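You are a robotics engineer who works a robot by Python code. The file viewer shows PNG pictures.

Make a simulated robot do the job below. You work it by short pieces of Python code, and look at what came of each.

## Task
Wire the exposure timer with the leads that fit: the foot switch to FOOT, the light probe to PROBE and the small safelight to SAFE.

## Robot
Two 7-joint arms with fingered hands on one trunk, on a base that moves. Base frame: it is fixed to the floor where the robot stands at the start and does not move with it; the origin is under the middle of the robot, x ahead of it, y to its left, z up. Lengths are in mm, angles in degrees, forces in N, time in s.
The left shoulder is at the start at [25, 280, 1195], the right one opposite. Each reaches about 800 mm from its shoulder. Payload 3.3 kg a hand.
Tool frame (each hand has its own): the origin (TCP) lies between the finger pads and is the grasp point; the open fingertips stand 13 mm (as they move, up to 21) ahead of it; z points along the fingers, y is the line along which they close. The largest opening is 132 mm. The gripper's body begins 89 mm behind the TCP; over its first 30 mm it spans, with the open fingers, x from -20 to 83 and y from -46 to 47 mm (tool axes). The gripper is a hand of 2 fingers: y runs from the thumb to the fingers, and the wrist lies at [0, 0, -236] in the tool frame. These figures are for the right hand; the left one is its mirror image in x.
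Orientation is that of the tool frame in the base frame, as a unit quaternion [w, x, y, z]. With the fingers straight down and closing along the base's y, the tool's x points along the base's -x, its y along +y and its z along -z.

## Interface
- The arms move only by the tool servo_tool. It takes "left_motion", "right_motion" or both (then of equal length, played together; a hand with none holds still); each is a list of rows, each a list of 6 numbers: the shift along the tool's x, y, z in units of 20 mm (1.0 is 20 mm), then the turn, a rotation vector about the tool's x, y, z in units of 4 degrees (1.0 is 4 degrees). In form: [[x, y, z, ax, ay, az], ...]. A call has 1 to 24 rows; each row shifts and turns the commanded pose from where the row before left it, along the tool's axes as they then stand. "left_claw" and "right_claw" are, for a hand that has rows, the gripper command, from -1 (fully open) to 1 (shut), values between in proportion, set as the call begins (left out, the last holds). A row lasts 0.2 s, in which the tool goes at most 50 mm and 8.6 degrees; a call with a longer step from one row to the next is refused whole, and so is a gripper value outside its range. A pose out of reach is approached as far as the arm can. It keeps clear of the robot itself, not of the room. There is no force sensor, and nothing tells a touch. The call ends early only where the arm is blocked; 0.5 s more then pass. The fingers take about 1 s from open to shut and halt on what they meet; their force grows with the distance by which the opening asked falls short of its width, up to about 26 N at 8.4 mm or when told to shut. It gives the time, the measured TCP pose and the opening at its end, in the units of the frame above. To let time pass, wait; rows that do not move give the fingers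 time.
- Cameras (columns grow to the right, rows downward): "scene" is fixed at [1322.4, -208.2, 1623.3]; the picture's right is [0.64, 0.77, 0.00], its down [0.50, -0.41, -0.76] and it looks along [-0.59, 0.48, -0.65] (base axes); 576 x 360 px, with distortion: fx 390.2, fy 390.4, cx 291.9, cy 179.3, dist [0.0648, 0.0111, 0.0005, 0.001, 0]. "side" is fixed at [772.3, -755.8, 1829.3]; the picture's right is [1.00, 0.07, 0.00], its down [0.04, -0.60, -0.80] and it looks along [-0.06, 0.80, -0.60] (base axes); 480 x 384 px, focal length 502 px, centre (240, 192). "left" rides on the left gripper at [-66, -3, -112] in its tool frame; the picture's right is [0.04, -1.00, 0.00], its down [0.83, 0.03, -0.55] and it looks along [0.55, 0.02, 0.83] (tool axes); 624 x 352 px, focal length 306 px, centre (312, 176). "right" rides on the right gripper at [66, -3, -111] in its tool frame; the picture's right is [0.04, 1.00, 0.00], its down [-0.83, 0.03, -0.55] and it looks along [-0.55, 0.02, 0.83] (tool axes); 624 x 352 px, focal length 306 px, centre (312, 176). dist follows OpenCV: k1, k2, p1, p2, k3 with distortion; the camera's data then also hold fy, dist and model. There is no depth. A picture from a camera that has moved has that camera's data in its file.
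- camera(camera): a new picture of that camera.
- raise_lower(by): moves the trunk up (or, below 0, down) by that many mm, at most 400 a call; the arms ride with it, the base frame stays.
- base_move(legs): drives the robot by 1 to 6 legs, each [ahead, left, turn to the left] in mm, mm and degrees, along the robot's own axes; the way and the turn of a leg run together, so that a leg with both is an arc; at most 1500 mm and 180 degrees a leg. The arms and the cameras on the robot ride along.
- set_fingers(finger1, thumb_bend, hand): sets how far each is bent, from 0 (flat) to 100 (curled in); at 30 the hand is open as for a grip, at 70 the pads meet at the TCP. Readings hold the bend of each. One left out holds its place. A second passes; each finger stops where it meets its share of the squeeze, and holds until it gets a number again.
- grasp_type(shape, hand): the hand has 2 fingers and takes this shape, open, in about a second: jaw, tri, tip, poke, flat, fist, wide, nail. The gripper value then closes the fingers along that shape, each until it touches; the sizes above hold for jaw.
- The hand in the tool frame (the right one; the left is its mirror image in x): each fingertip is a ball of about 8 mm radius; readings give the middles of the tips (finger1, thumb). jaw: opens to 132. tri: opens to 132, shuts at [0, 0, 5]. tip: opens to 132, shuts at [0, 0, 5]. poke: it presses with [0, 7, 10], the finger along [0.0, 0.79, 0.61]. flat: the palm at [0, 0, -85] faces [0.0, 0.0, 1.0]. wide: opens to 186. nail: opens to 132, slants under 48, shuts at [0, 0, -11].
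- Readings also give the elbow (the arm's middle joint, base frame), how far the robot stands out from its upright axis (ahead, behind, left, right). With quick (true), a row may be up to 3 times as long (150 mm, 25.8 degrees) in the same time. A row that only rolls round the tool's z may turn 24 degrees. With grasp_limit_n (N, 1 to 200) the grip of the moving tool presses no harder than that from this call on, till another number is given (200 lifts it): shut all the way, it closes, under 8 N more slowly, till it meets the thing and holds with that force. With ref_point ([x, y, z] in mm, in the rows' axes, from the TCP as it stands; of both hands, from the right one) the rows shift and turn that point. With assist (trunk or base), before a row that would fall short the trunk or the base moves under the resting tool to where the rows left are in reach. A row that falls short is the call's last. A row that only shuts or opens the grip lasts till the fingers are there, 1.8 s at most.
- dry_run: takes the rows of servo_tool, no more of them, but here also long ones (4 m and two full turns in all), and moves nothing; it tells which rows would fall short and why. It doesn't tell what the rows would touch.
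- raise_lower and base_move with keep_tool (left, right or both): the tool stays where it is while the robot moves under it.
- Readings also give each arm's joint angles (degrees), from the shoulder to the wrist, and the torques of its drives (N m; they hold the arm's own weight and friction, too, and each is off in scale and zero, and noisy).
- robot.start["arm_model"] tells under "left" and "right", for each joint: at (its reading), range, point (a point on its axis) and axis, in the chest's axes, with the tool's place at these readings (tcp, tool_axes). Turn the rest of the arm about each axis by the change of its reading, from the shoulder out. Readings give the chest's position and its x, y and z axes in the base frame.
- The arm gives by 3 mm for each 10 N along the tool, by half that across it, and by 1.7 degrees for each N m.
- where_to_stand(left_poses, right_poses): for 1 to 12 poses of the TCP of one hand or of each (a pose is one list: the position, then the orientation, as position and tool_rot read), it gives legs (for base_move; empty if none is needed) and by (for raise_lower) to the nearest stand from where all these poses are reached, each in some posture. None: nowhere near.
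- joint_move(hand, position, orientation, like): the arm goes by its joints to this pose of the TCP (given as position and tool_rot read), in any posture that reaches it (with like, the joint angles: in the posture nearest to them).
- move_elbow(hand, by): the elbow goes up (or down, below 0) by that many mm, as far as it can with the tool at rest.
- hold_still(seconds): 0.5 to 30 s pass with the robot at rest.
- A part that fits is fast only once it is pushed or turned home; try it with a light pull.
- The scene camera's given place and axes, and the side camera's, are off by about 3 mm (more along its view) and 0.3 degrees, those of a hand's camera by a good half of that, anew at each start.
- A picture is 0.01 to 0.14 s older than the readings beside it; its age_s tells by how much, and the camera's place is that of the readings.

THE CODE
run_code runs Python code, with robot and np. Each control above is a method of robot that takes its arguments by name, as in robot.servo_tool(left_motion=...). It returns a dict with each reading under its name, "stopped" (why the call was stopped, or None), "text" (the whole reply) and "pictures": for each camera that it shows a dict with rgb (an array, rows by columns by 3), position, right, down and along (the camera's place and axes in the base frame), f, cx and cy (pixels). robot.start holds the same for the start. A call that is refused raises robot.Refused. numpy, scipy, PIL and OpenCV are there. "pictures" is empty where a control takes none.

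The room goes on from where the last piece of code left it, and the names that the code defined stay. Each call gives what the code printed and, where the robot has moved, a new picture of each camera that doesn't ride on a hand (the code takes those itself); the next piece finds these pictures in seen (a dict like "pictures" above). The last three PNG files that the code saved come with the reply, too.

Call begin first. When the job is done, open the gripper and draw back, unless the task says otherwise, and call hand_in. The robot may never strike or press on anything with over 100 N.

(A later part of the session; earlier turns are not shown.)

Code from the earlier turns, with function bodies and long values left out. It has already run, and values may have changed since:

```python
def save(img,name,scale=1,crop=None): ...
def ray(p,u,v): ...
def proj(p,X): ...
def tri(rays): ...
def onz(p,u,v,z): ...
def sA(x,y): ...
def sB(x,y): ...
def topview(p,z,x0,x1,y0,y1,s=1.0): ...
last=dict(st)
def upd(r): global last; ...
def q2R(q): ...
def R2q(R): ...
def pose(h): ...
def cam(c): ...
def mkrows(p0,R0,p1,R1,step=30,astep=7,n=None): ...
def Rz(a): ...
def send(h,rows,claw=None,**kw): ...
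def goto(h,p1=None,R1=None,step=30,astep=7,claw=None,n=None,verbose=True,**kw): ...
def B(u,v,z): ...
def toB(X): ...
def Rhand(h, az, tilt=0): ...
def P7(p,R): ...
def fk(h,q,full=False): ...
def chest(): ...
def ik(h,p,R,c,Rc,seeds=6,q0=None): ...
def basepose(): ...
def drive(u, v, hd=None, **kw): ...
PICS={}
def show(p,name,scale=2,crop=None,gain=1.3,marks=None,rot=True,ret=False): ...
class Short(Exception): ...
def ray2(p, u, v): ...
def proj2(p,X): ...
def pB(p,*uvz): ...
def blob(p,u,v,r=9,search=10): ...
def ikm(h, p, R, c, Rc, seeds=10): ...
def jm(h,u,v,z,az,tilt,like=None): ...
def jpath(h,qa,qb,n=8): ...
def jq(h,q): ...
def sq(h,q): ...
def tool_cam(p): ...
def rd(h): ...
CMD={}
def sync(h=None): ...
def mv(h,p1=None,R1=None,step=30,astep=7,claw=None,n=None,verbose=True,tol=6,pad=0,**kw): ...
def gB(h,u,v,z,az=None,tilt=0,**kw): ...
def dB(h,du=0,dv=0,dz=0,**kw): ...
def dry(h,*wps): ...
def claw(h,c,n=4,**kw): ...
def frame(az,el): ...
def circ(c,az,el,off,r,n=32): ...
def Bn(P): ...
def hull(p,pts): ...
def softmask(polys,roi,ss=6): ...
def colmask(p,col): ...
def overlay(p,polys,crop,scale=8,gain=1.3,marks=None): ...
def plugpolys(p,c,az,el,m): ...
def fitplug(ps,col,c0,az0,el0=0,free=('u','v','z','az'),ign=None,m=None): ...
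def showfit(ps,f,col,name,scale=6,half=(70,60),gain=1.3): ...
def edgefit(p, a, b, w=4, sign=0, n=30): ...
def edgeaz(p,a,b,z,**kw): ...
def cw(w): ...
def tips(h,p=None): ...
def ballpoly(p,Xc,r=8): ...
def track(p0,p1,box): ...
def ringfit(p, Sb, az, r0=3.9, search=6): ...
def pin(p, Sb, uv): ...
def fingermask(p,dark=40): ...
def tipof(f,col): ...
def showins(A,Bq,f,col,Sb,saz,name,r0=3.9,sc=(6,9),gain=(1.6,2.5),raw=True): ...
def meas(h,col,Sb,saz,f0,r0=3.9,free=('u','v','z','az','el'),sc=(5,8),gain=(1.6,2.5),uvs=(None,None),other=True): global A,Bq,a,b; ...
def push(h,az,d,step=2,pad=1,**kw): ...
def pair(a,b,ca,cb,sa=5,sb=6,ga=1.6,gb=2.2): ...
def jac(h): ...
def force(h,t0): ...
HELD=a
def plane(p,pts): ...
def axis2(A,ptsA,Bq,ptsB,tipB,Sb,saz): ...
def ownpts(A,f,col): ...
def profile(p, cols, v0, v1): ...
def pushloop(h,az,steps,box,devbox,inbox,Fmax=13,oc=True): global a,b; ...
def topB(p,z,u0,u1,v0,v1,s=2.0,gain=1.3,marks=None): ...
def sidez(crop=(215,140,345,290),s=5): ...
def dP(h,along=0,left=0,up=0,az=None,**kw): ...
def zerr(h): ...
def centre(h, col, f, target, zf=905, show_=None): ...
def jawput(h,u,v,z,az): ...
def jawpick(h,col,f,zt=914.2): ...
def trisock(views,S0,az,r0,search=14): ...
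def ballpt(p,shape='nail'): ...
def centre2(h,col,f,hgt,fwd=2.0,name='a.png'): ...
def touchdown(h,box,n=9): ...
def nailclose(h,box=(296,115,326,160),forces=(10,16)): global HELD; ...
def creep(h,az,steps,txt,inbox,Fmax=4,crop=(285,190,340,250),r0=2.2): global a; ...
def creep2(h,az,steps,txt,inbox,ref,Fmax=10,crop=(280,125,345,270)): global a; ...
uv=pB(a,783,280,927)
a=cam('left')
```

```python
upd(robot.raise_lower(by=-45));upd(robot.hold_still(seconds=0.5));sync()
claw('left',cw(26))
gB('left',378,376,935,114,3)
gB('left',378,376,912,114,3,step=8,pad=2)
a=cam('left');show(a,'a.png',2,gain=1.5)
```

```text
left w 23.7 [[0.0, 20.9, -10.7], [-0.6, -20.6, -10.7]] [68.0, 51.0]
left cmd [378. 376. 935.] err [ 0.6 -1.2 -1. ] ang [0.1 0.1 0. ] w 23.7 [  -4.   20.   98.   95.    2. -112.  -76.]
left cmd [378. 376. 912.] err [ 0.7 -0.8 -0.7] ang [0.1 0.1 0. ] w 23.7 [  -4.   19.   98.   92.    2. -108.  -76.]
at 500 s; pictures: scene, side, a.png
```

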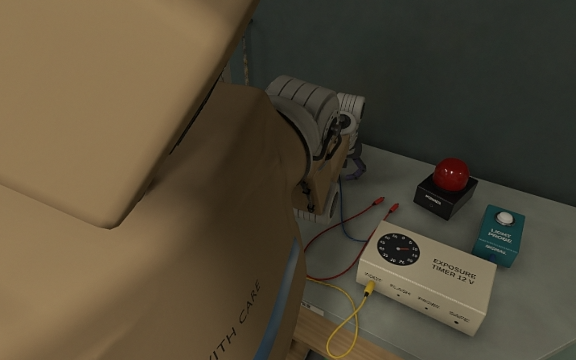

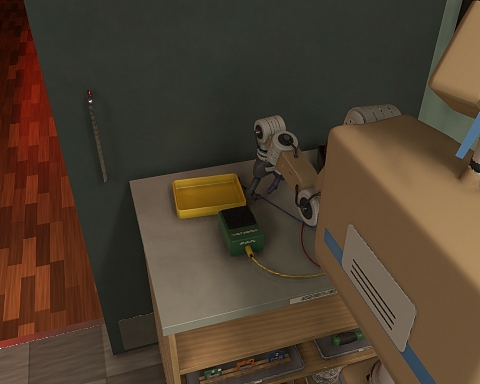

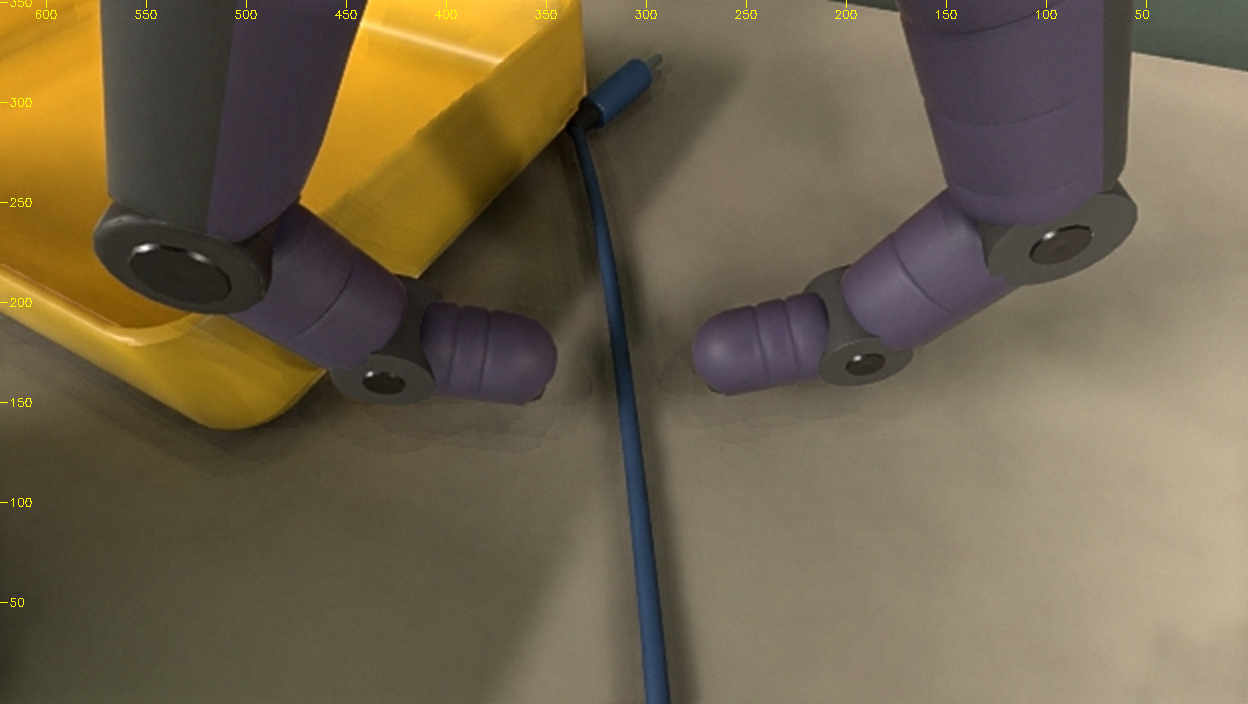

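```python
gB('left',379,376,898,114,3,step=4)
gB('left',432,388,898,100,3,step=5,astep=2,pad=2)
a=cam('left');show(a,'a.png',2,gain=1.5)
```

```text
left cmd [379. 376. 898.] err [ 0.8  0.4 -0.7] ang [0.1 0.1 0. ] w 23.8 [  -4.   18.   98.   90.    2. -105.  -76.]
left cmd [432. 388. 898.] err [ 1.3 -0.1 -1.5] ang [ 0.2 -0.4  0.4] w 27.1 [   0.   20.   92.   88.   -3. -105.  -80.]
at 505 s; pictures: scene, side, a.png
```

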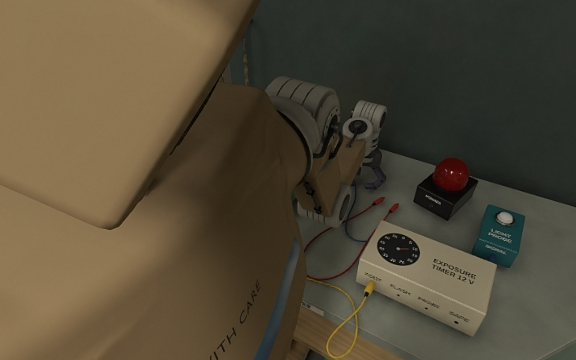

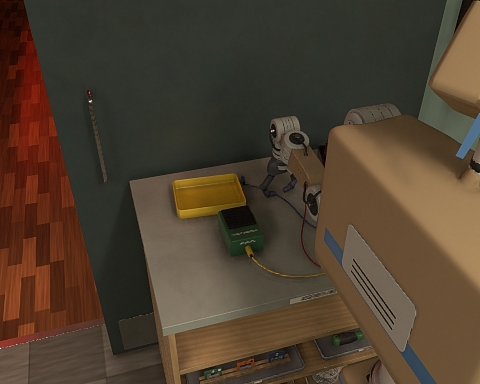

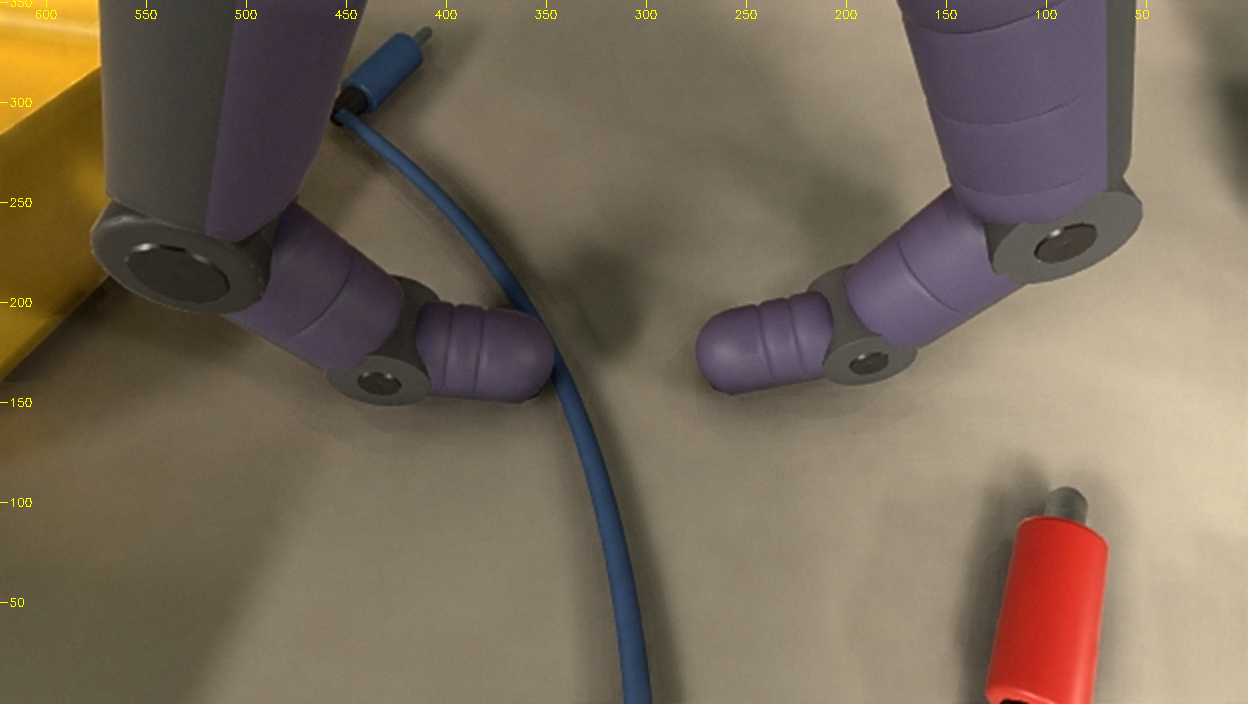

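```python
f=fitplug([a],'b',(345,480,905),65,free=('u','v','az'));print(f)
gB('left',425,425,898,100,3,step=5,astep=2)
gB('left',425,450,898,95,3,step=5,astep=2,pad=2)
a1=cam('left')
save(np.hstack([topB(k,904,300,500,370,540,3.4) for k in(a,a1)]),'a.png')
```

```text
{'u': 345.48, 'v': 482.49, 'z': 905.0, 'az': 82.82, 'el': 0.0, 'r': 5.2, 'L': 29.0}
left cmd [425. 425. 898.] err [0.  0.6 0.5] ang [ 0.2 -0.4  0.4] w 25.9 [  -1.   28.   94.   76.   -3. -100.  -81.]
left cmd [425. 450. 898.] err [ 0.2 -1.6 -0.5] ang [ 0.2 -0.3  0.3] w 25.8 [ -1.  33.  94.  67.  -5. -97. -84.]
at 509 s; pictures: scene, side, a.png
```

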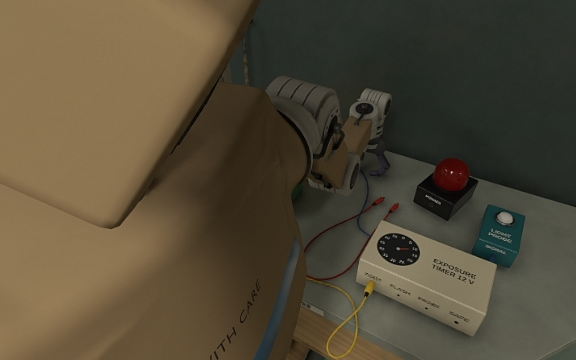

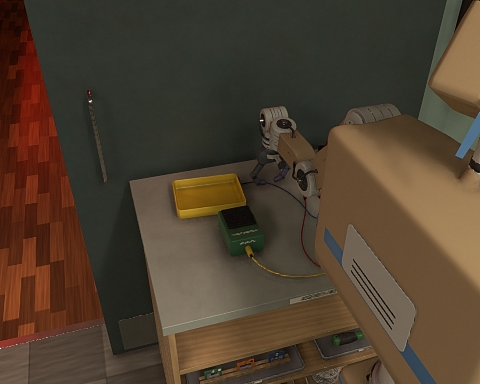

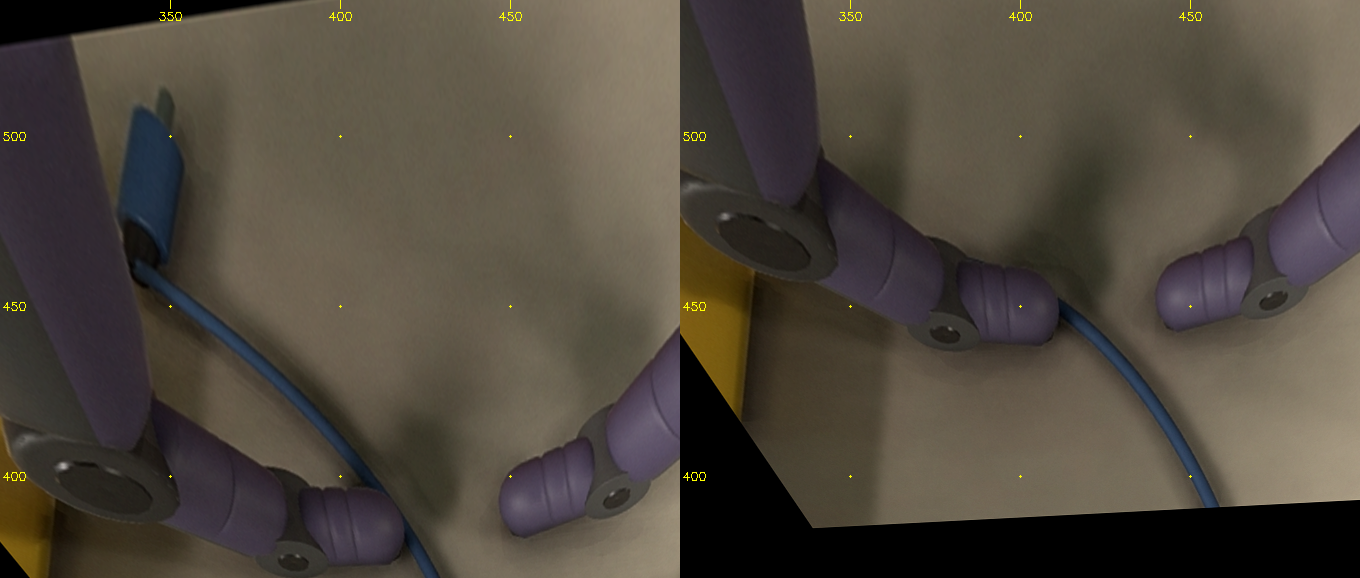

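```python
dB('left',6,-4,0,step=3,verbose=False)
gB('left',428,446,940,95,3,step=10)
claw('left',cw(110))
gB('left',385,440,960,95,8,pad=2)
a=cam('left');show(a,'a.png',1.6,gain=1.5)
save(topB(a,904,280,520,370,560,4),'b.png')
```

```text
left cmd [428. 446. 940.] err [-1.2 -1.  -0.7] ang [ 0.3 -0.4  0.2] w 26.1 [  -0.   34.   94.   75.   -6. -106.  -84.]
left w 108.3 [[0.4, 62.6, 4.7], [-0.6, -62.8, 4.6]] [36.0, 38.0]
left cmd [385. 440. 960.] err [-0.3 -1.8  0.4] ang [0.2 0.1 0.2] w 108.3 [  -2.   30.  101.   85.   -8. -107.  -89.]
at 514 s; pictures: scene, side, a.png, b.png
```

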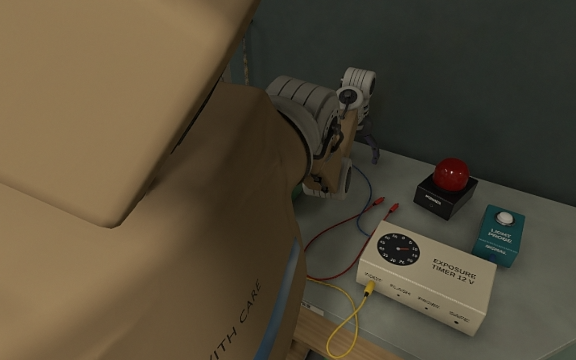

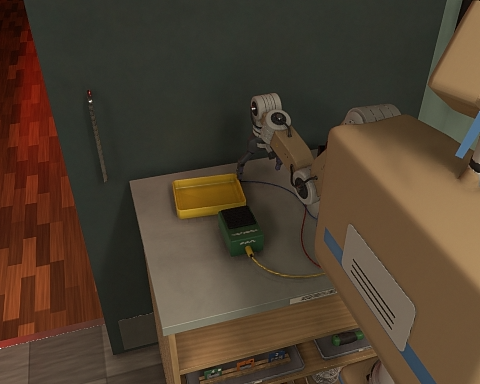

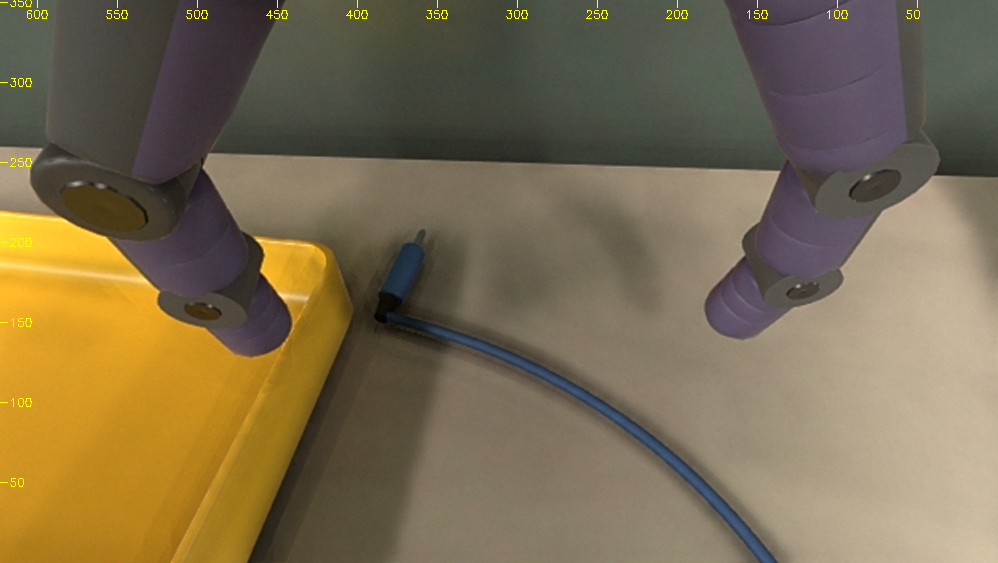

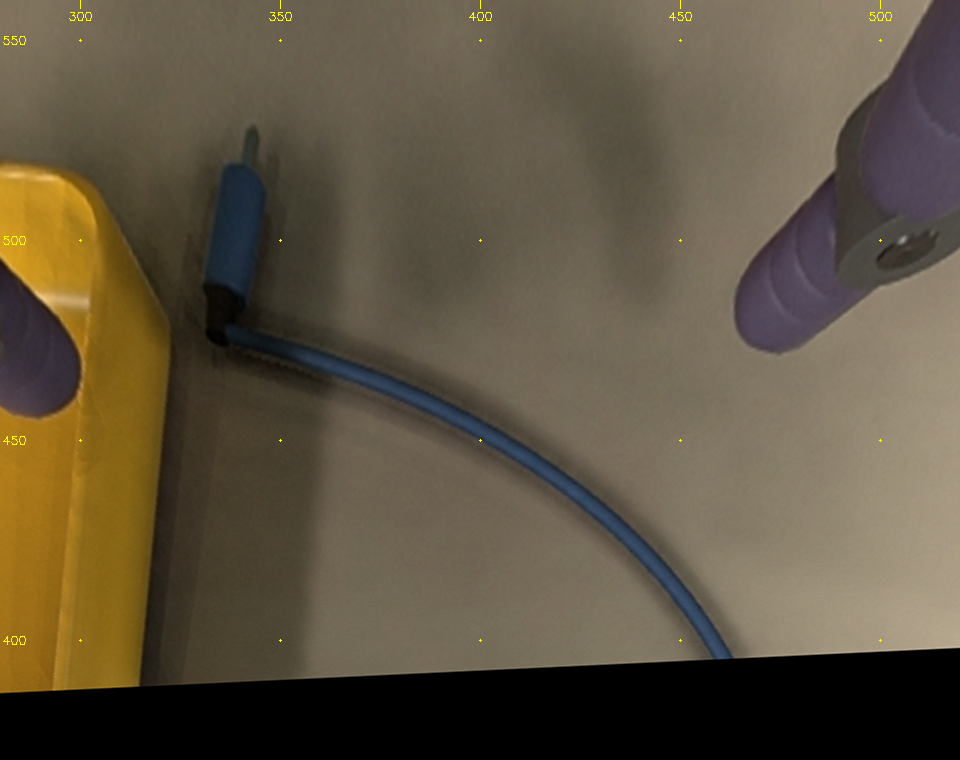

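```python
f=fitplug([a],'b',(338,498,905),82,free=('u','v','az'));print(f)
dry('left',(338,497,935,82,3),(338,497,897,82,3))
claw('left',cw(20))
gB('left',f['u'],f['v'],940,f['az'],3,pad=2)
f,d=centre2('left','b',f,toB(pose('left')[0])[2]-896.5,fwd=1.5)
show(cam('left'),'b.png',1.6,gain=1.5)
```

```text
{'u': 339.08, 'v': 498.74, 'z': 905.0, 'az': 82.12, 'el': 0.0, 'r': 5.2, 'L': 29.0}
3 every row is in reach
left fingertips at the last pose, as now bent (base frame): [[745.0, 546.0, 892.0], [622.0, 517.0, 891.0]]
left w 19.3 [[0.1, 18.6, -11.7], [-0.1, -19.6, -10.9]] [70.0, 54.0]
left cmd [339.1 498.7 940. ] err [-1.8 -0.3  0.8] ang [ 0.2 -0.3  0.4] w 19.6 [ -15.   49.  112.   45.  -11.  -92. -102.]
fit {'u': 341.01, 'v': 497.42, 'z': 904.53, 'az': 80.74, 'el': 0.0, 'r': 5.2, 'L': 29.0} shift [ 3.7 -2.2  0. ]
at 519 s; pictures: scene, side, a.png, b.png
```

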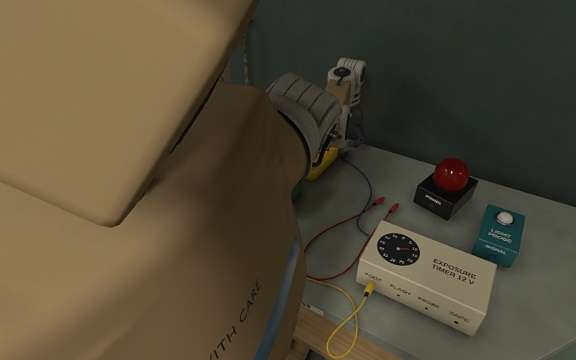

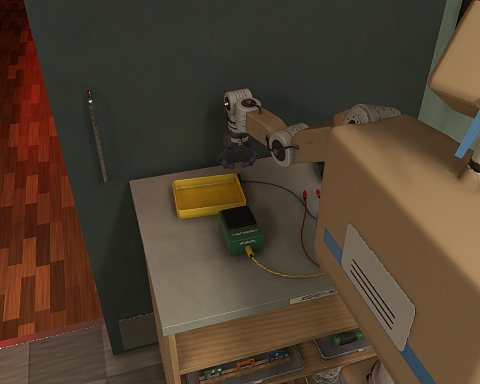

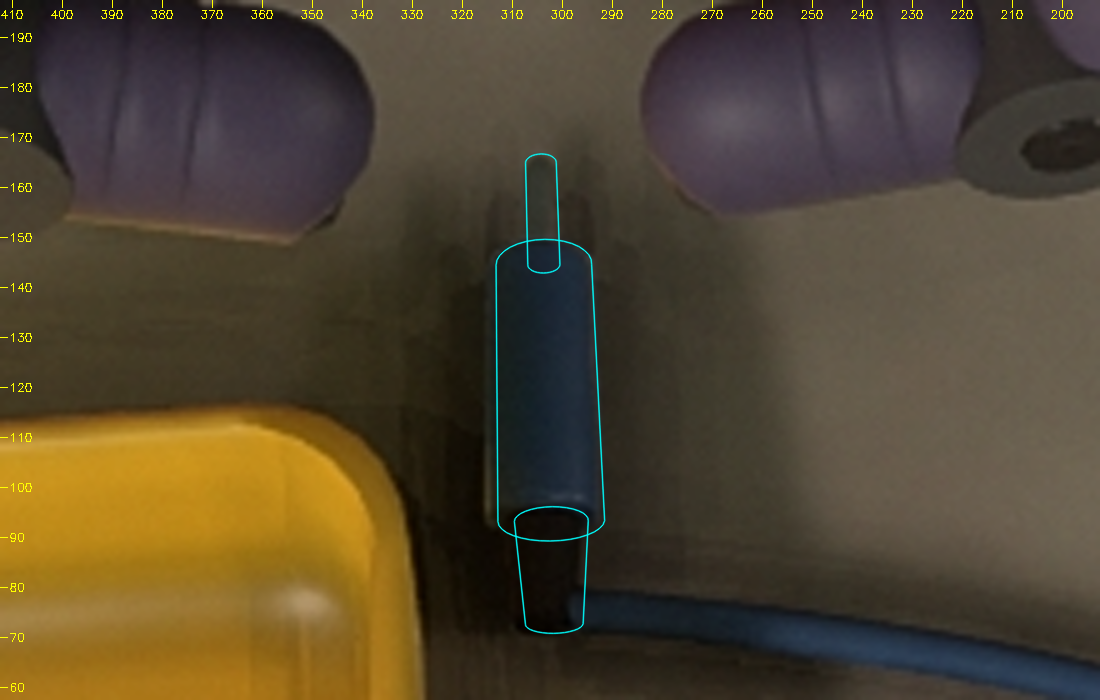

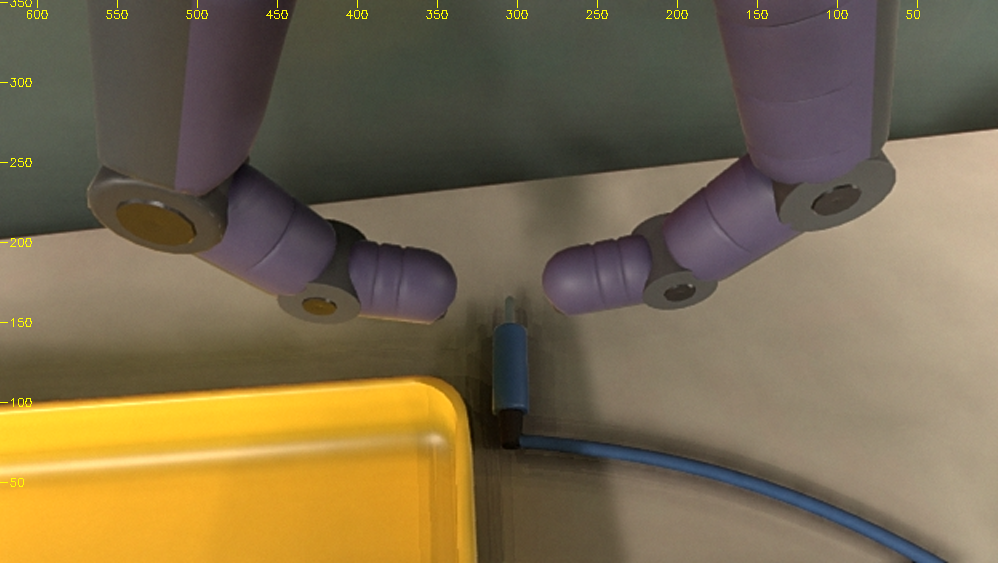

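```python
a=cam('left')
for z in(926,932): print([toB(onz(a,u+.5,v+.5,z)) for u,v in((360,116.5),(400,114.5),(450,112))],ballpt(a))
c=toB(CMD['left'][0])+d+[-0.5,1,0]
gB('left',c[0],c[1],938,81.5,3,verbose=False)
tq0=np.array(last['left_joint torques'])
gB('left',c[0],c[1],915,81.5,3,step=5,pad=1);print(force('left',tq0),last['left_fingertips'])
gB('left',c[0],c[1],903,81.5,3,step=5,pad=2);print(force('left',tq0),last['left_fingertips'])
f,d=centre2('left','b',f,toB(pose('left')[0])[2]-896.5,fwd=1.0)
```

```text
[array([313.8, 489.4, 926. ]), array([296.6, 491.4, 926. ]), array([275.4, 493.9, 926. ])] [337.1 498.2 952.6]
[array([314.3, 486.3, 932. ]), array([298. , 488.2, 932. ]), array([277.8, 490.6, 932. ])] [337.1 498.2 952.6]
left cmd [342.3 497.5 915. ] err [ 1.1 -0.8 -1.5] ang [-0.  -0.1  0.3] w 19.6 [ -15.   49.  110.   39.  -10.  -87. -102.]
[ 0.3  0.3 -0.2] [[0.1, 18.6, -11.7], [-0.1, -19.6, -10.9]]
left cmd [342.3 497.5 903. ] err [-0.1  0.1 -1.3] ang [ 0.  -0.2  0.4] w 19.6 [ -15.   50.  110.   35.  -10.  -84. -102.]
[ 0.8  0.8 -2.1] [[0.1, 18.6, -11.7], [-0.1, -19.6, -10.9]]
fit {'u': 340.67, 'v': 498.23, 'z': 904.29, 'az': 81.25, 'el': 0.0, 'r': 5.2, 'L': 29.0} shift [-2.   0.1  0. ]
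at 522 s; pictures: scene, side, a.png
```

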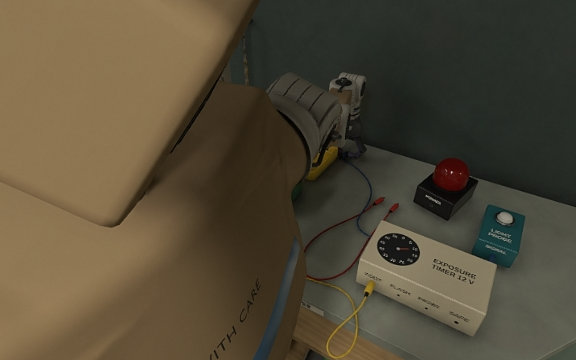

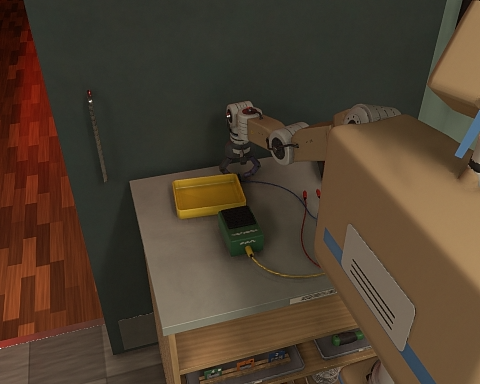

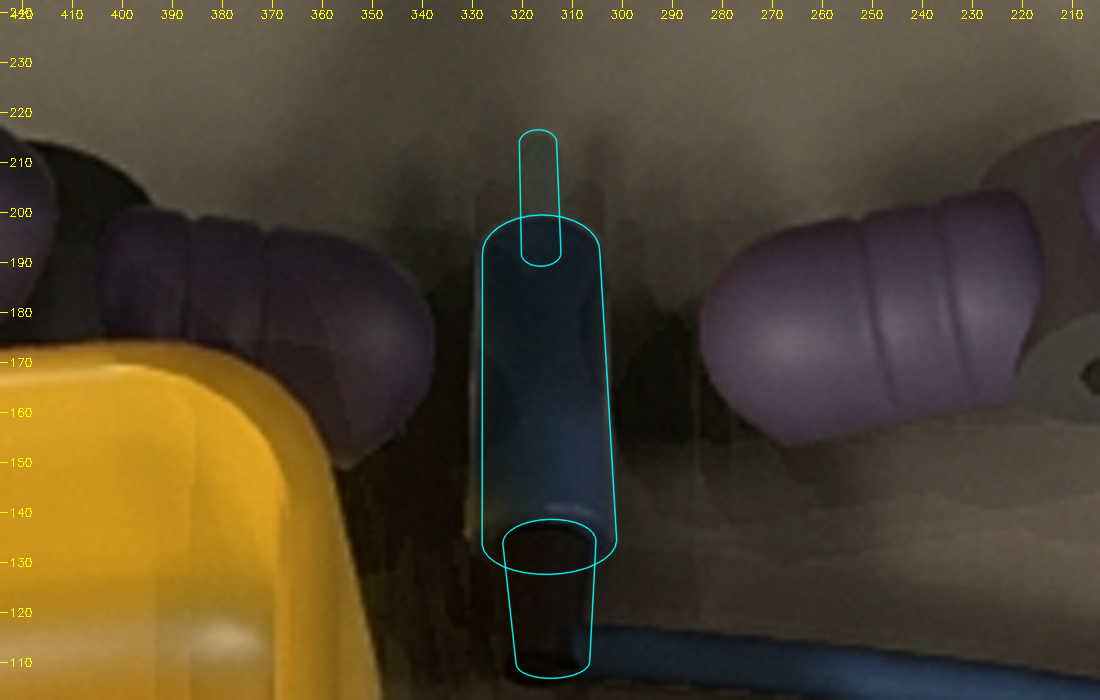

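```python
dB('left',-2.2,0.3,-2,pad=1)
a=touchdown('left',(294,105,332,200),n=6)
dB('left',0,0,0.7,verbose=False)
nailclose('left')
```

```text
left cmd [340.1 497.8 901. ] err [ 1.4  0.3 -0.6] ang [ 0.  -0.2  0.3] w 19.6 [ -16.   50.  110.   34.  -10.  -83. -102.]
900.0 899.6 [0.96, 0.07, 0.96]
899.0 898.5 [-0.21, 2.09, 0.94]
898.0 896.7 [-1.51, 4.31, 0.9]
897.0 896.3 [-0.88, 4.64, 0.93]
896.0 896.5 [-1.85, 5.23, 0.92]
left w 9.0 [[-0.2, 10.7, -12.9], [-0.8, -12.0, -12.8]] [73.0, 57.0]
closing [1.66, -0.04, 0.95]
lift [0.27, -0.93, 0.9] 7.6
left w 6.2 [[-0.3, 10.5, -12.2], [0.5, -12.6, -11.6]] [74.0, 58.0]
10 [-1.02, -0.18, 0.97]
left w 5.3 [[-0.3, 10.5, -12.2], [-0.5, -10.8, -12.4]] [74.0, 88.0]
16 [-1.76, -0.82, 0.95]
lift2 [-1.99, -0.87, 0.91] 5.3
at 532 s; pictures: scene, side, a.png
```

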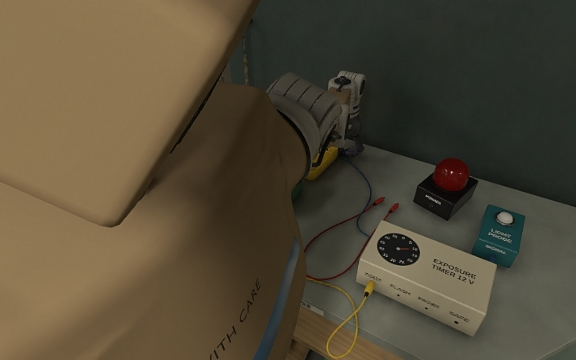

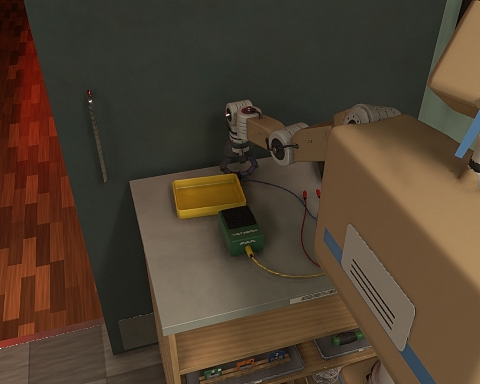

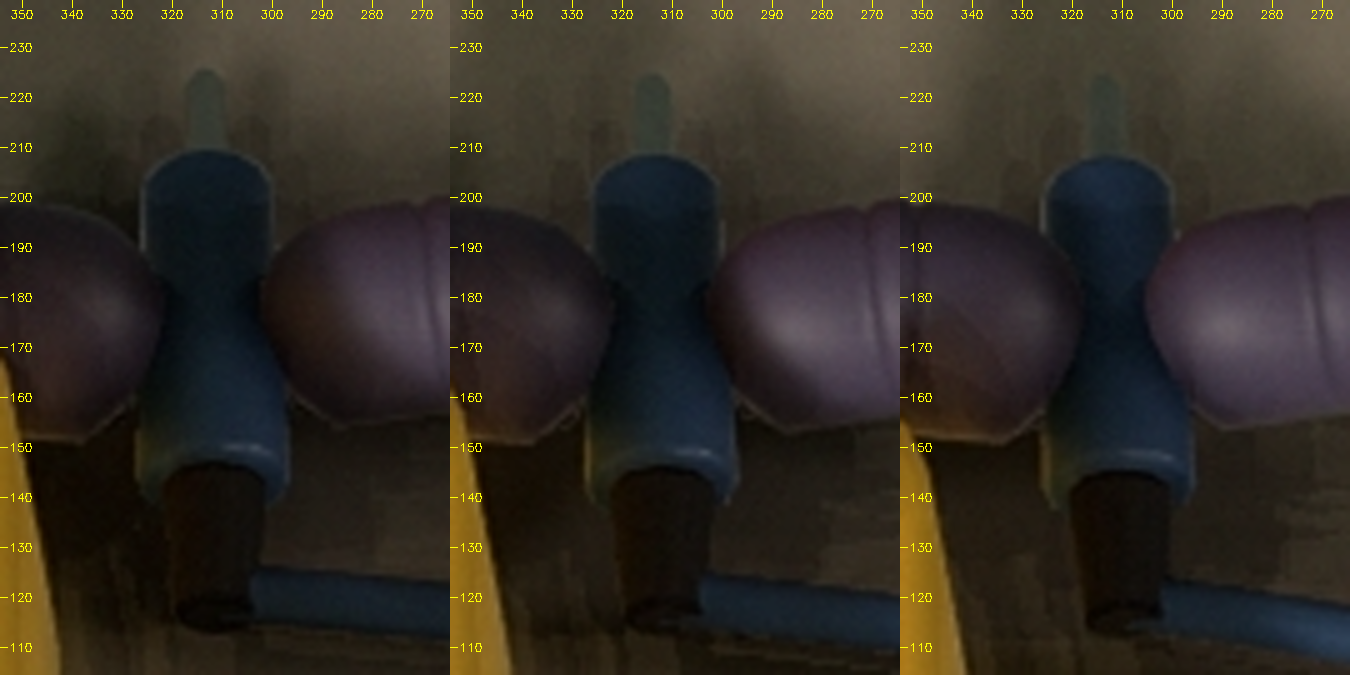

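```python
dB('left',1,2,38,step=8)
gB('left',420,440,985,82,18,step=15)
upd(robot.raise_lower(by=120));upd(robot.hold_still(seconds=0.5));sync()
print(toB(pose('left')[0]),chest()[0][2])
dry('left',(580,320,1170,75,45),(690,220,1190,60,45),(720,60,1100,70,30))
gB('left',580,320,1170,75,45,step=20,pad=1)
a=cam('left');print(track(HELD,a,(296,180,326,225)))
def scz(crop=(290,130,540,360),s=3): return show(cam('scene'),None,s,crop,gain=1.8,rot=False,ret=True)
save(scz(),'a.png')
```

```text
left cmd [341.1 499.8 945.7] err [ 0.3 -1.8 -1.9] ang [ 0.  -0.2  0.3] w 5.3 [ -14.   49.  111.   46.  -12.  -93. -101.]
left cmd [420. 440. 985.] err [ 0.4  0.6 -0.8] ang [ 0.2 -0.   0.1] w 5.2 [   6.   25.  103.   99.  -18. -106.  -96.]
[ 419.9  437.9 1104.3] 1462.2
11 left hand would fall short: row 5, 6, 7, 8, 9, 10, 11 (row 5: joint 4 at its end (1 is at the shoulder); short by 35.0 mm and 3.0 degrees; the last pose is in reach with the trunk moved by -200.0 mm; with assist the robot looks for a place from which the rows are in reach)
left fingertips at the last pose, as now bent (base frame): [[1207.0, 259.0, 1111.0], [1186.0, 258.0, 1111.0]]
left cmd [ 580.  320. 1170.] err [-1.5  1.7 -0.9] ang [-0.1  0.  -0.1] w 5.2 [  8.  -9.  82. 143. -38. -91. -64.]
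[0.03, 0.6, 0.83]
at 541 s; pictures: scene, side, a.png
```

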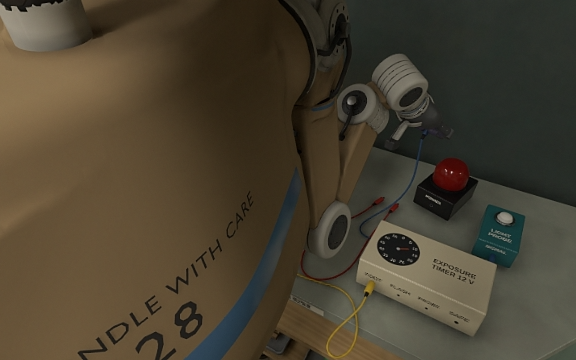

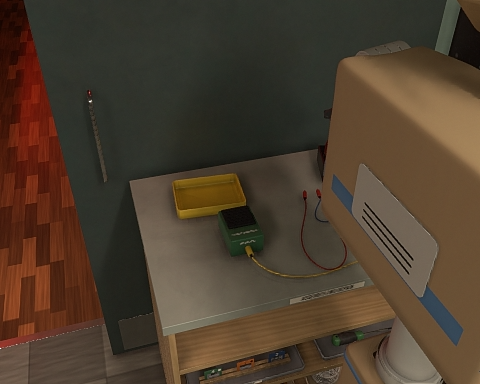

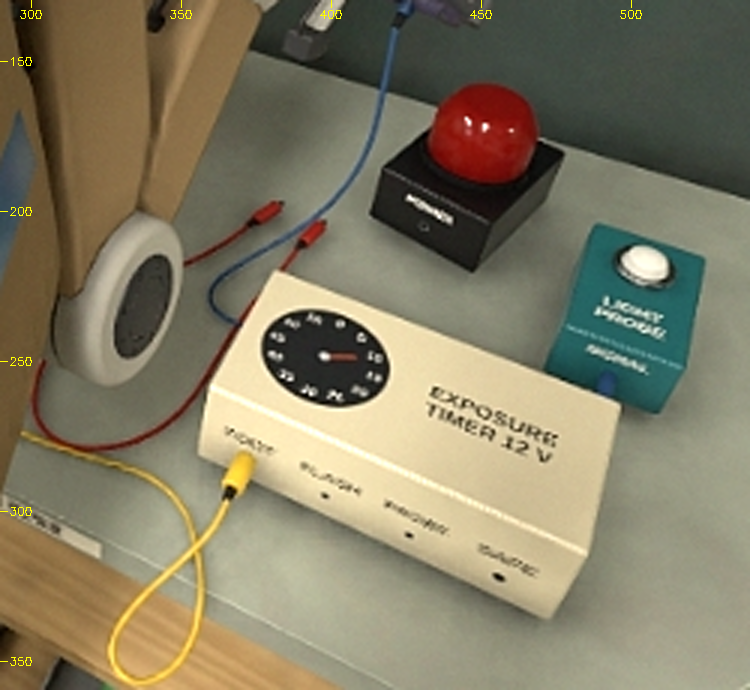

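```python
dry('left',(780,280,1200,55,45),(790,130,1150,45,30),(730,30,1040,70,12),(694,35,935,89.6,3),(694,70,918,89.6,3))
gB('left',780,280,1200,55,45,step=20,pad=1)
i1=scz(s=2.6)
gB('left',790,150,1160,45,32,step=15,pad=1)
a=cam('left');print(track(HELD,a,(296,180,326,225)))
save(np.hstack([i1,scz(s=2.6)]),'a.png')
```

```text
13 left hand would fall short: row 9, 10 (row 9: joint 6 at its end (1 is at the shoulder); short by 52.0 mm and 10.0 degrees; another posture of the arm reaches the last pose; with assist the robot looks for a place from which the rows are in reach)
left fingertips at the last pose, as now bent (base frame): [[1179.0, 268.0, 931.0], [1159.0, 260.0, 931.0]]
left cmd [ 780.  280. 1200.] err [-1.   0.7 -0.3] ang [-0.1 -0.  -0.1] w 5.2 [  17.    5.   50.  126.  -58. -101.  -36.]
left cmd [ 790.  150. 1160.] err [-0.9  0.5 -0.6] ang [0.1 0.1 0.1] w 5.2 [  17.  -10.   40.  131.  -54. -114.  -43.]
[-20.27, -11.24, 0.77]
at 548 s; pictures: scene, side, a.png
```

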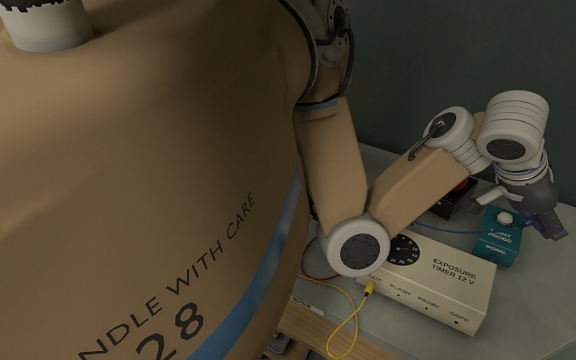

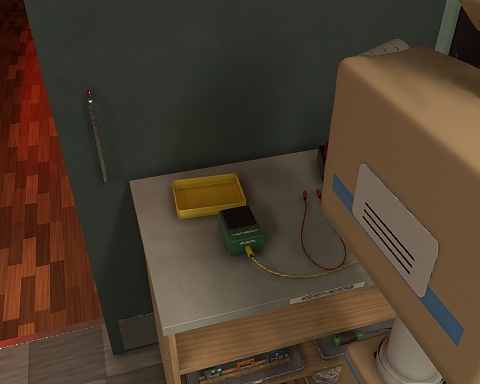

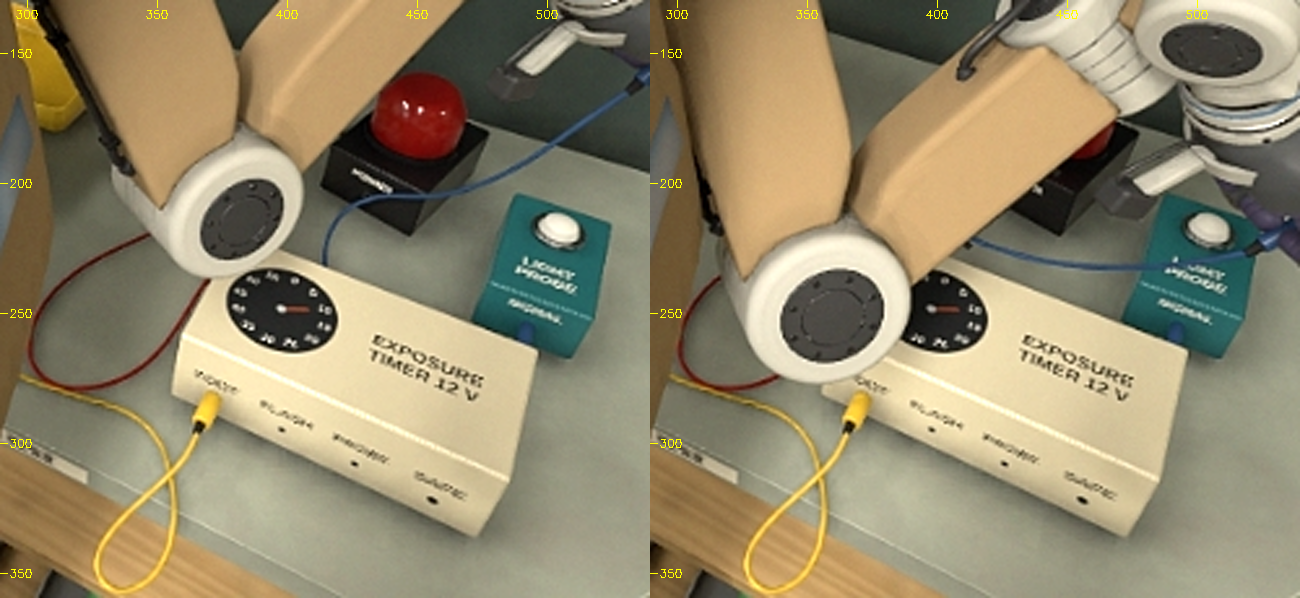

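```python
dry('left',(810,70,1080,35,24),(770,25,1010,45,12),(715,22,950,70,5),(694,35,935,89.6,3),(694,70,918,89.6,3))
gB('left',810,70,1080,35,24,step=15)
gB('left',770,25,1010,45,12,step=15,pad=1)
a=cam('left')
save(np.hstack([np.pad(show(a,None,1.2,gain=1.3,ret=True),((0,176),(0,0),(0,0))),scz(s=2.6)]),'a.png')
```

```text
9 every row is in reach
left fingertips at the last pose, as now bent (base frame): [[1179.0, 267.0, 930.0], [1159.0, 260.0, 930.0]]
left cmd [ 810.   70. 1080.] err [ 0.8  0.4 -1. ] ang [-0.3 -0.1 -0.1] w 5.1 [   9.   -8.   26.  119.  -56. -106.  -31.]
left cmd [ 770.   25. 1010.] err [1.3 0.6 1.1] ang [ 0.  -0.  -0.3] w 5.1 [   4.   -7.   19.  110.  -53. -106.  -15.]
at 552 s; pictures: scene, side, a.png
```

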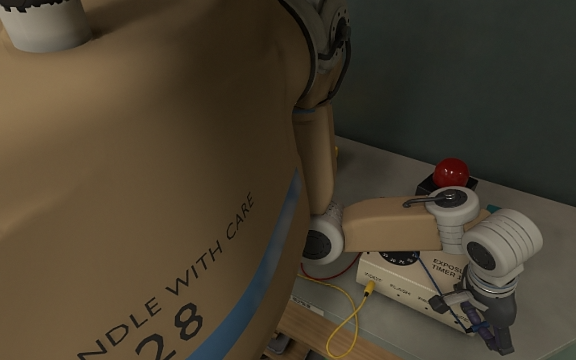

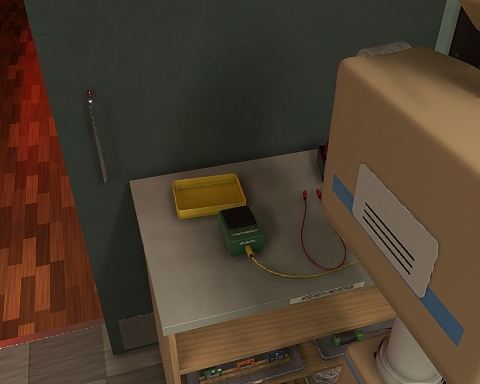

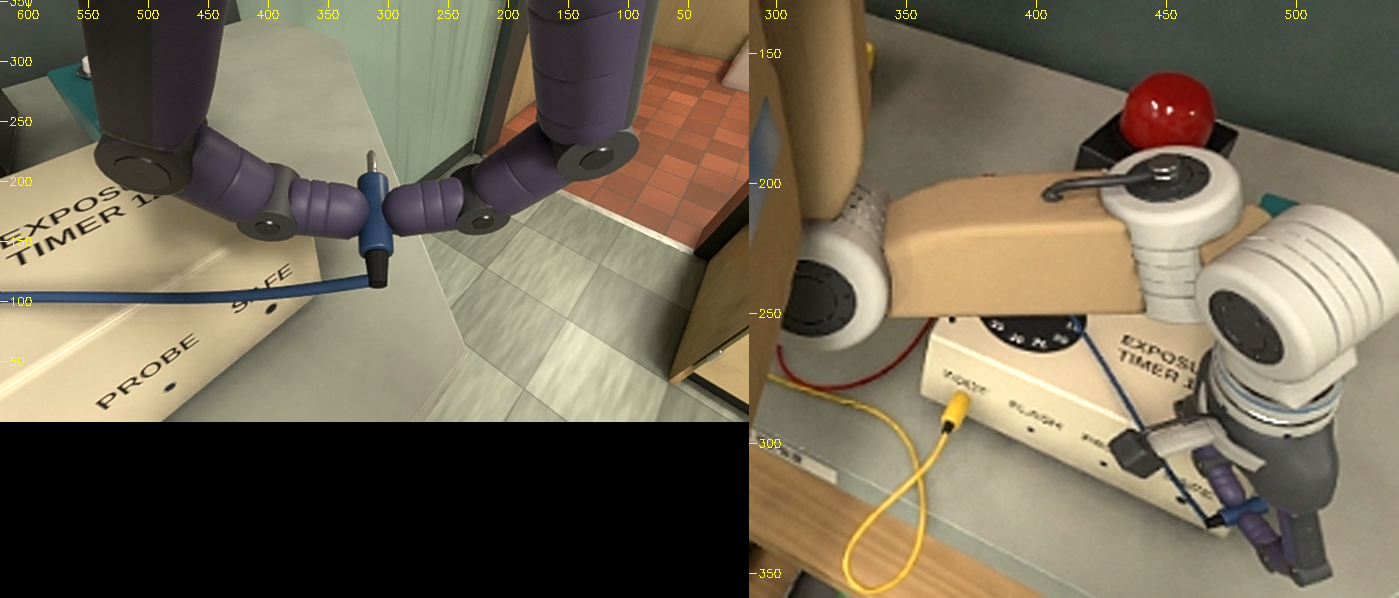

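```python
dry('left',(660,15,1000,60,12),(660,15,945,80,5),(694,30,925,89.6,3))
gB('left',670,15,1000,55,12,step=12)
gB('left',670,15,950,75,5,step=10)
gB('left',694,28,925,89.6,3,step=8,astep=3,pad=2)
a=cam('left')
save(np.hstack([np.pad(show(a,None,1.2,gain=1.3,ret=True),((0,176),(0,0),(0,0))),scz(s=2.6)]),'a.png')
```

```text
5 every row is in reach
left fingertips at the last pose, as now bent (base frame): [[1194.0, 230.0, 937.0], [1174.0, 222.0, 937.0]]
left cmd [ 670.   15. 1000.] err [0.4 1.4 2.3] ang [-0.  -0.1  0.1] w 5.1 [ -15.  -10.   17.  127.  -51. -104.   -6.]
left cmd [670.  15. 950.] err [-1.7  0.7  0.1] ang [0.1 0.2 0. ] w 4.8 [-13.  -7.  18. 114. -45. -99.  10.]
left cmd [694.  28. 925.] err [-1.   0.5 -0.3] ang [-0.1 -0.1 -0.1] w 4.8 [ -8.  -3.  17. 103. -38. -95.  20.]
at 557 s; pictures: scene, side, a.png
```

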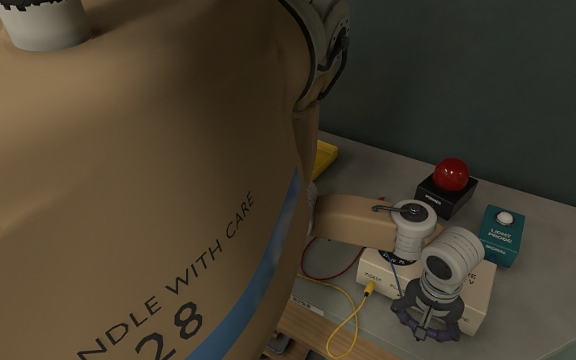

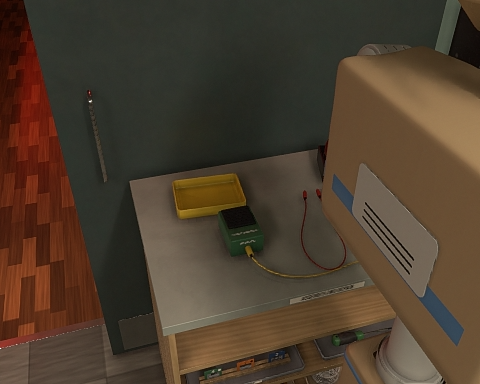

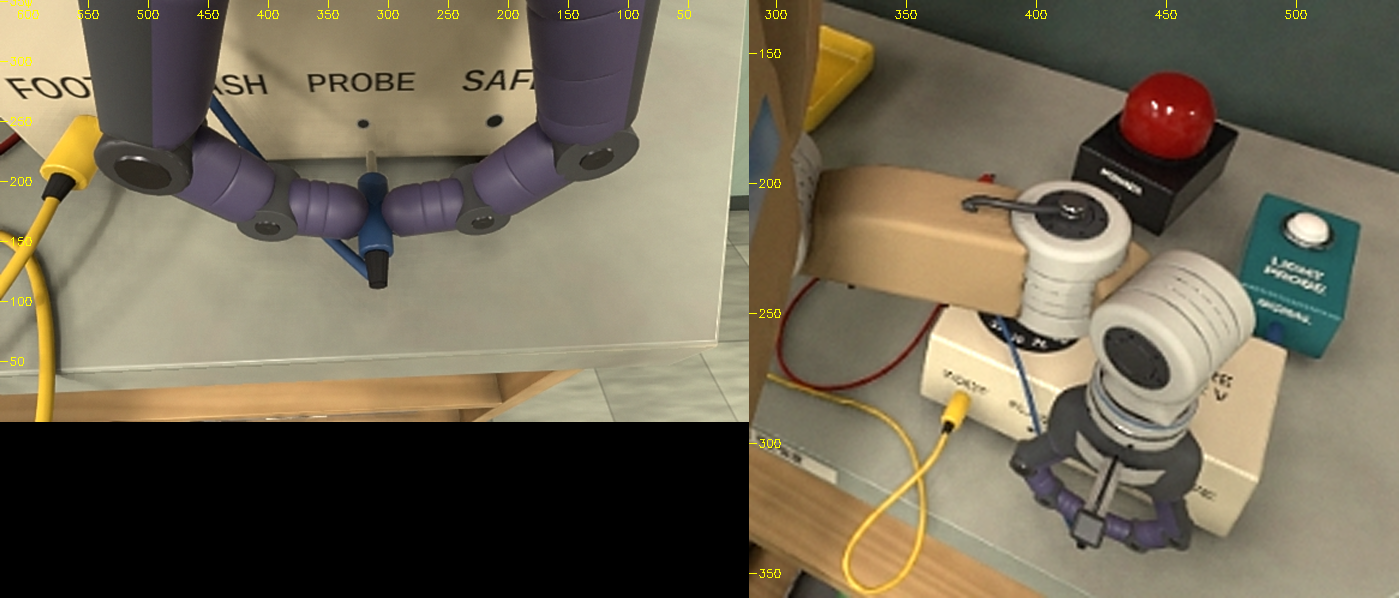

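```python
import inspect
p=cam('left')
show(p,'a.png',scale=2)
print(pose('left'), toB(pose('left')[0]))
```

```text
(array([1184.3,  224.3,  924.7]), array([[-0.4,  0.9, -0. ],
       [ 0.9,  0.4,  0. ],
       [ 0. ,  0. , -1. ]])) [693.   28.5 924.7]
at 557 s; pictures: a.png
```

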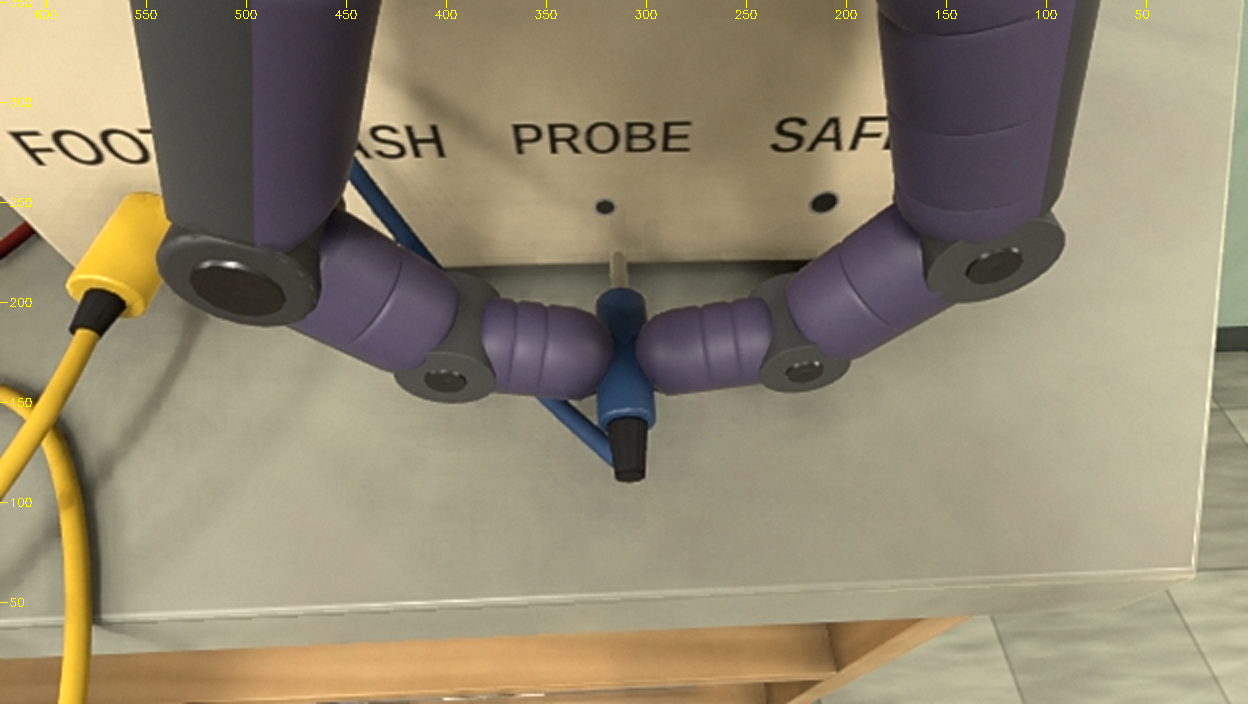

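```python
h='left'
a0=cam(h)
gB(h,691,36,918.5,89.6,3,step=4)
a=cam(h);print(track(a0,a,(298,115,326,160)),toB(pose(h)[0]))
save(np.hstack([show(a0,None,6,(275,105,350,270),gain=1.6,ret=True),show(a,None,6,(275,105,350,270),gain=1.6,ret=True)]),'a.png')
RINGV=[0.2,1]
print(trisock([a0,a],(693,84.5,926.5),89.6,2.5))
print(ballpt(a))
```

```text
left cmd [691.   36.  918.5] err [-0.3 -0.2  1.3] ang [-0.1 -0.1 -0.1] w 4.8 [ -8.  -2.  18. 102. -38. -93.  19.]
[-0.02, -0.04, 1.0] [690.7  35.8 919.8]
[690.3  54.2 950.9] [0.54, 0.54] [([320.5, 248.0], 0.86), ([315.7, 246.7], 0.82)]
[690.3  54.2 950.9]
[691.2  36.  930.7]
at 558 s; pictures: scene, side, a.png
```

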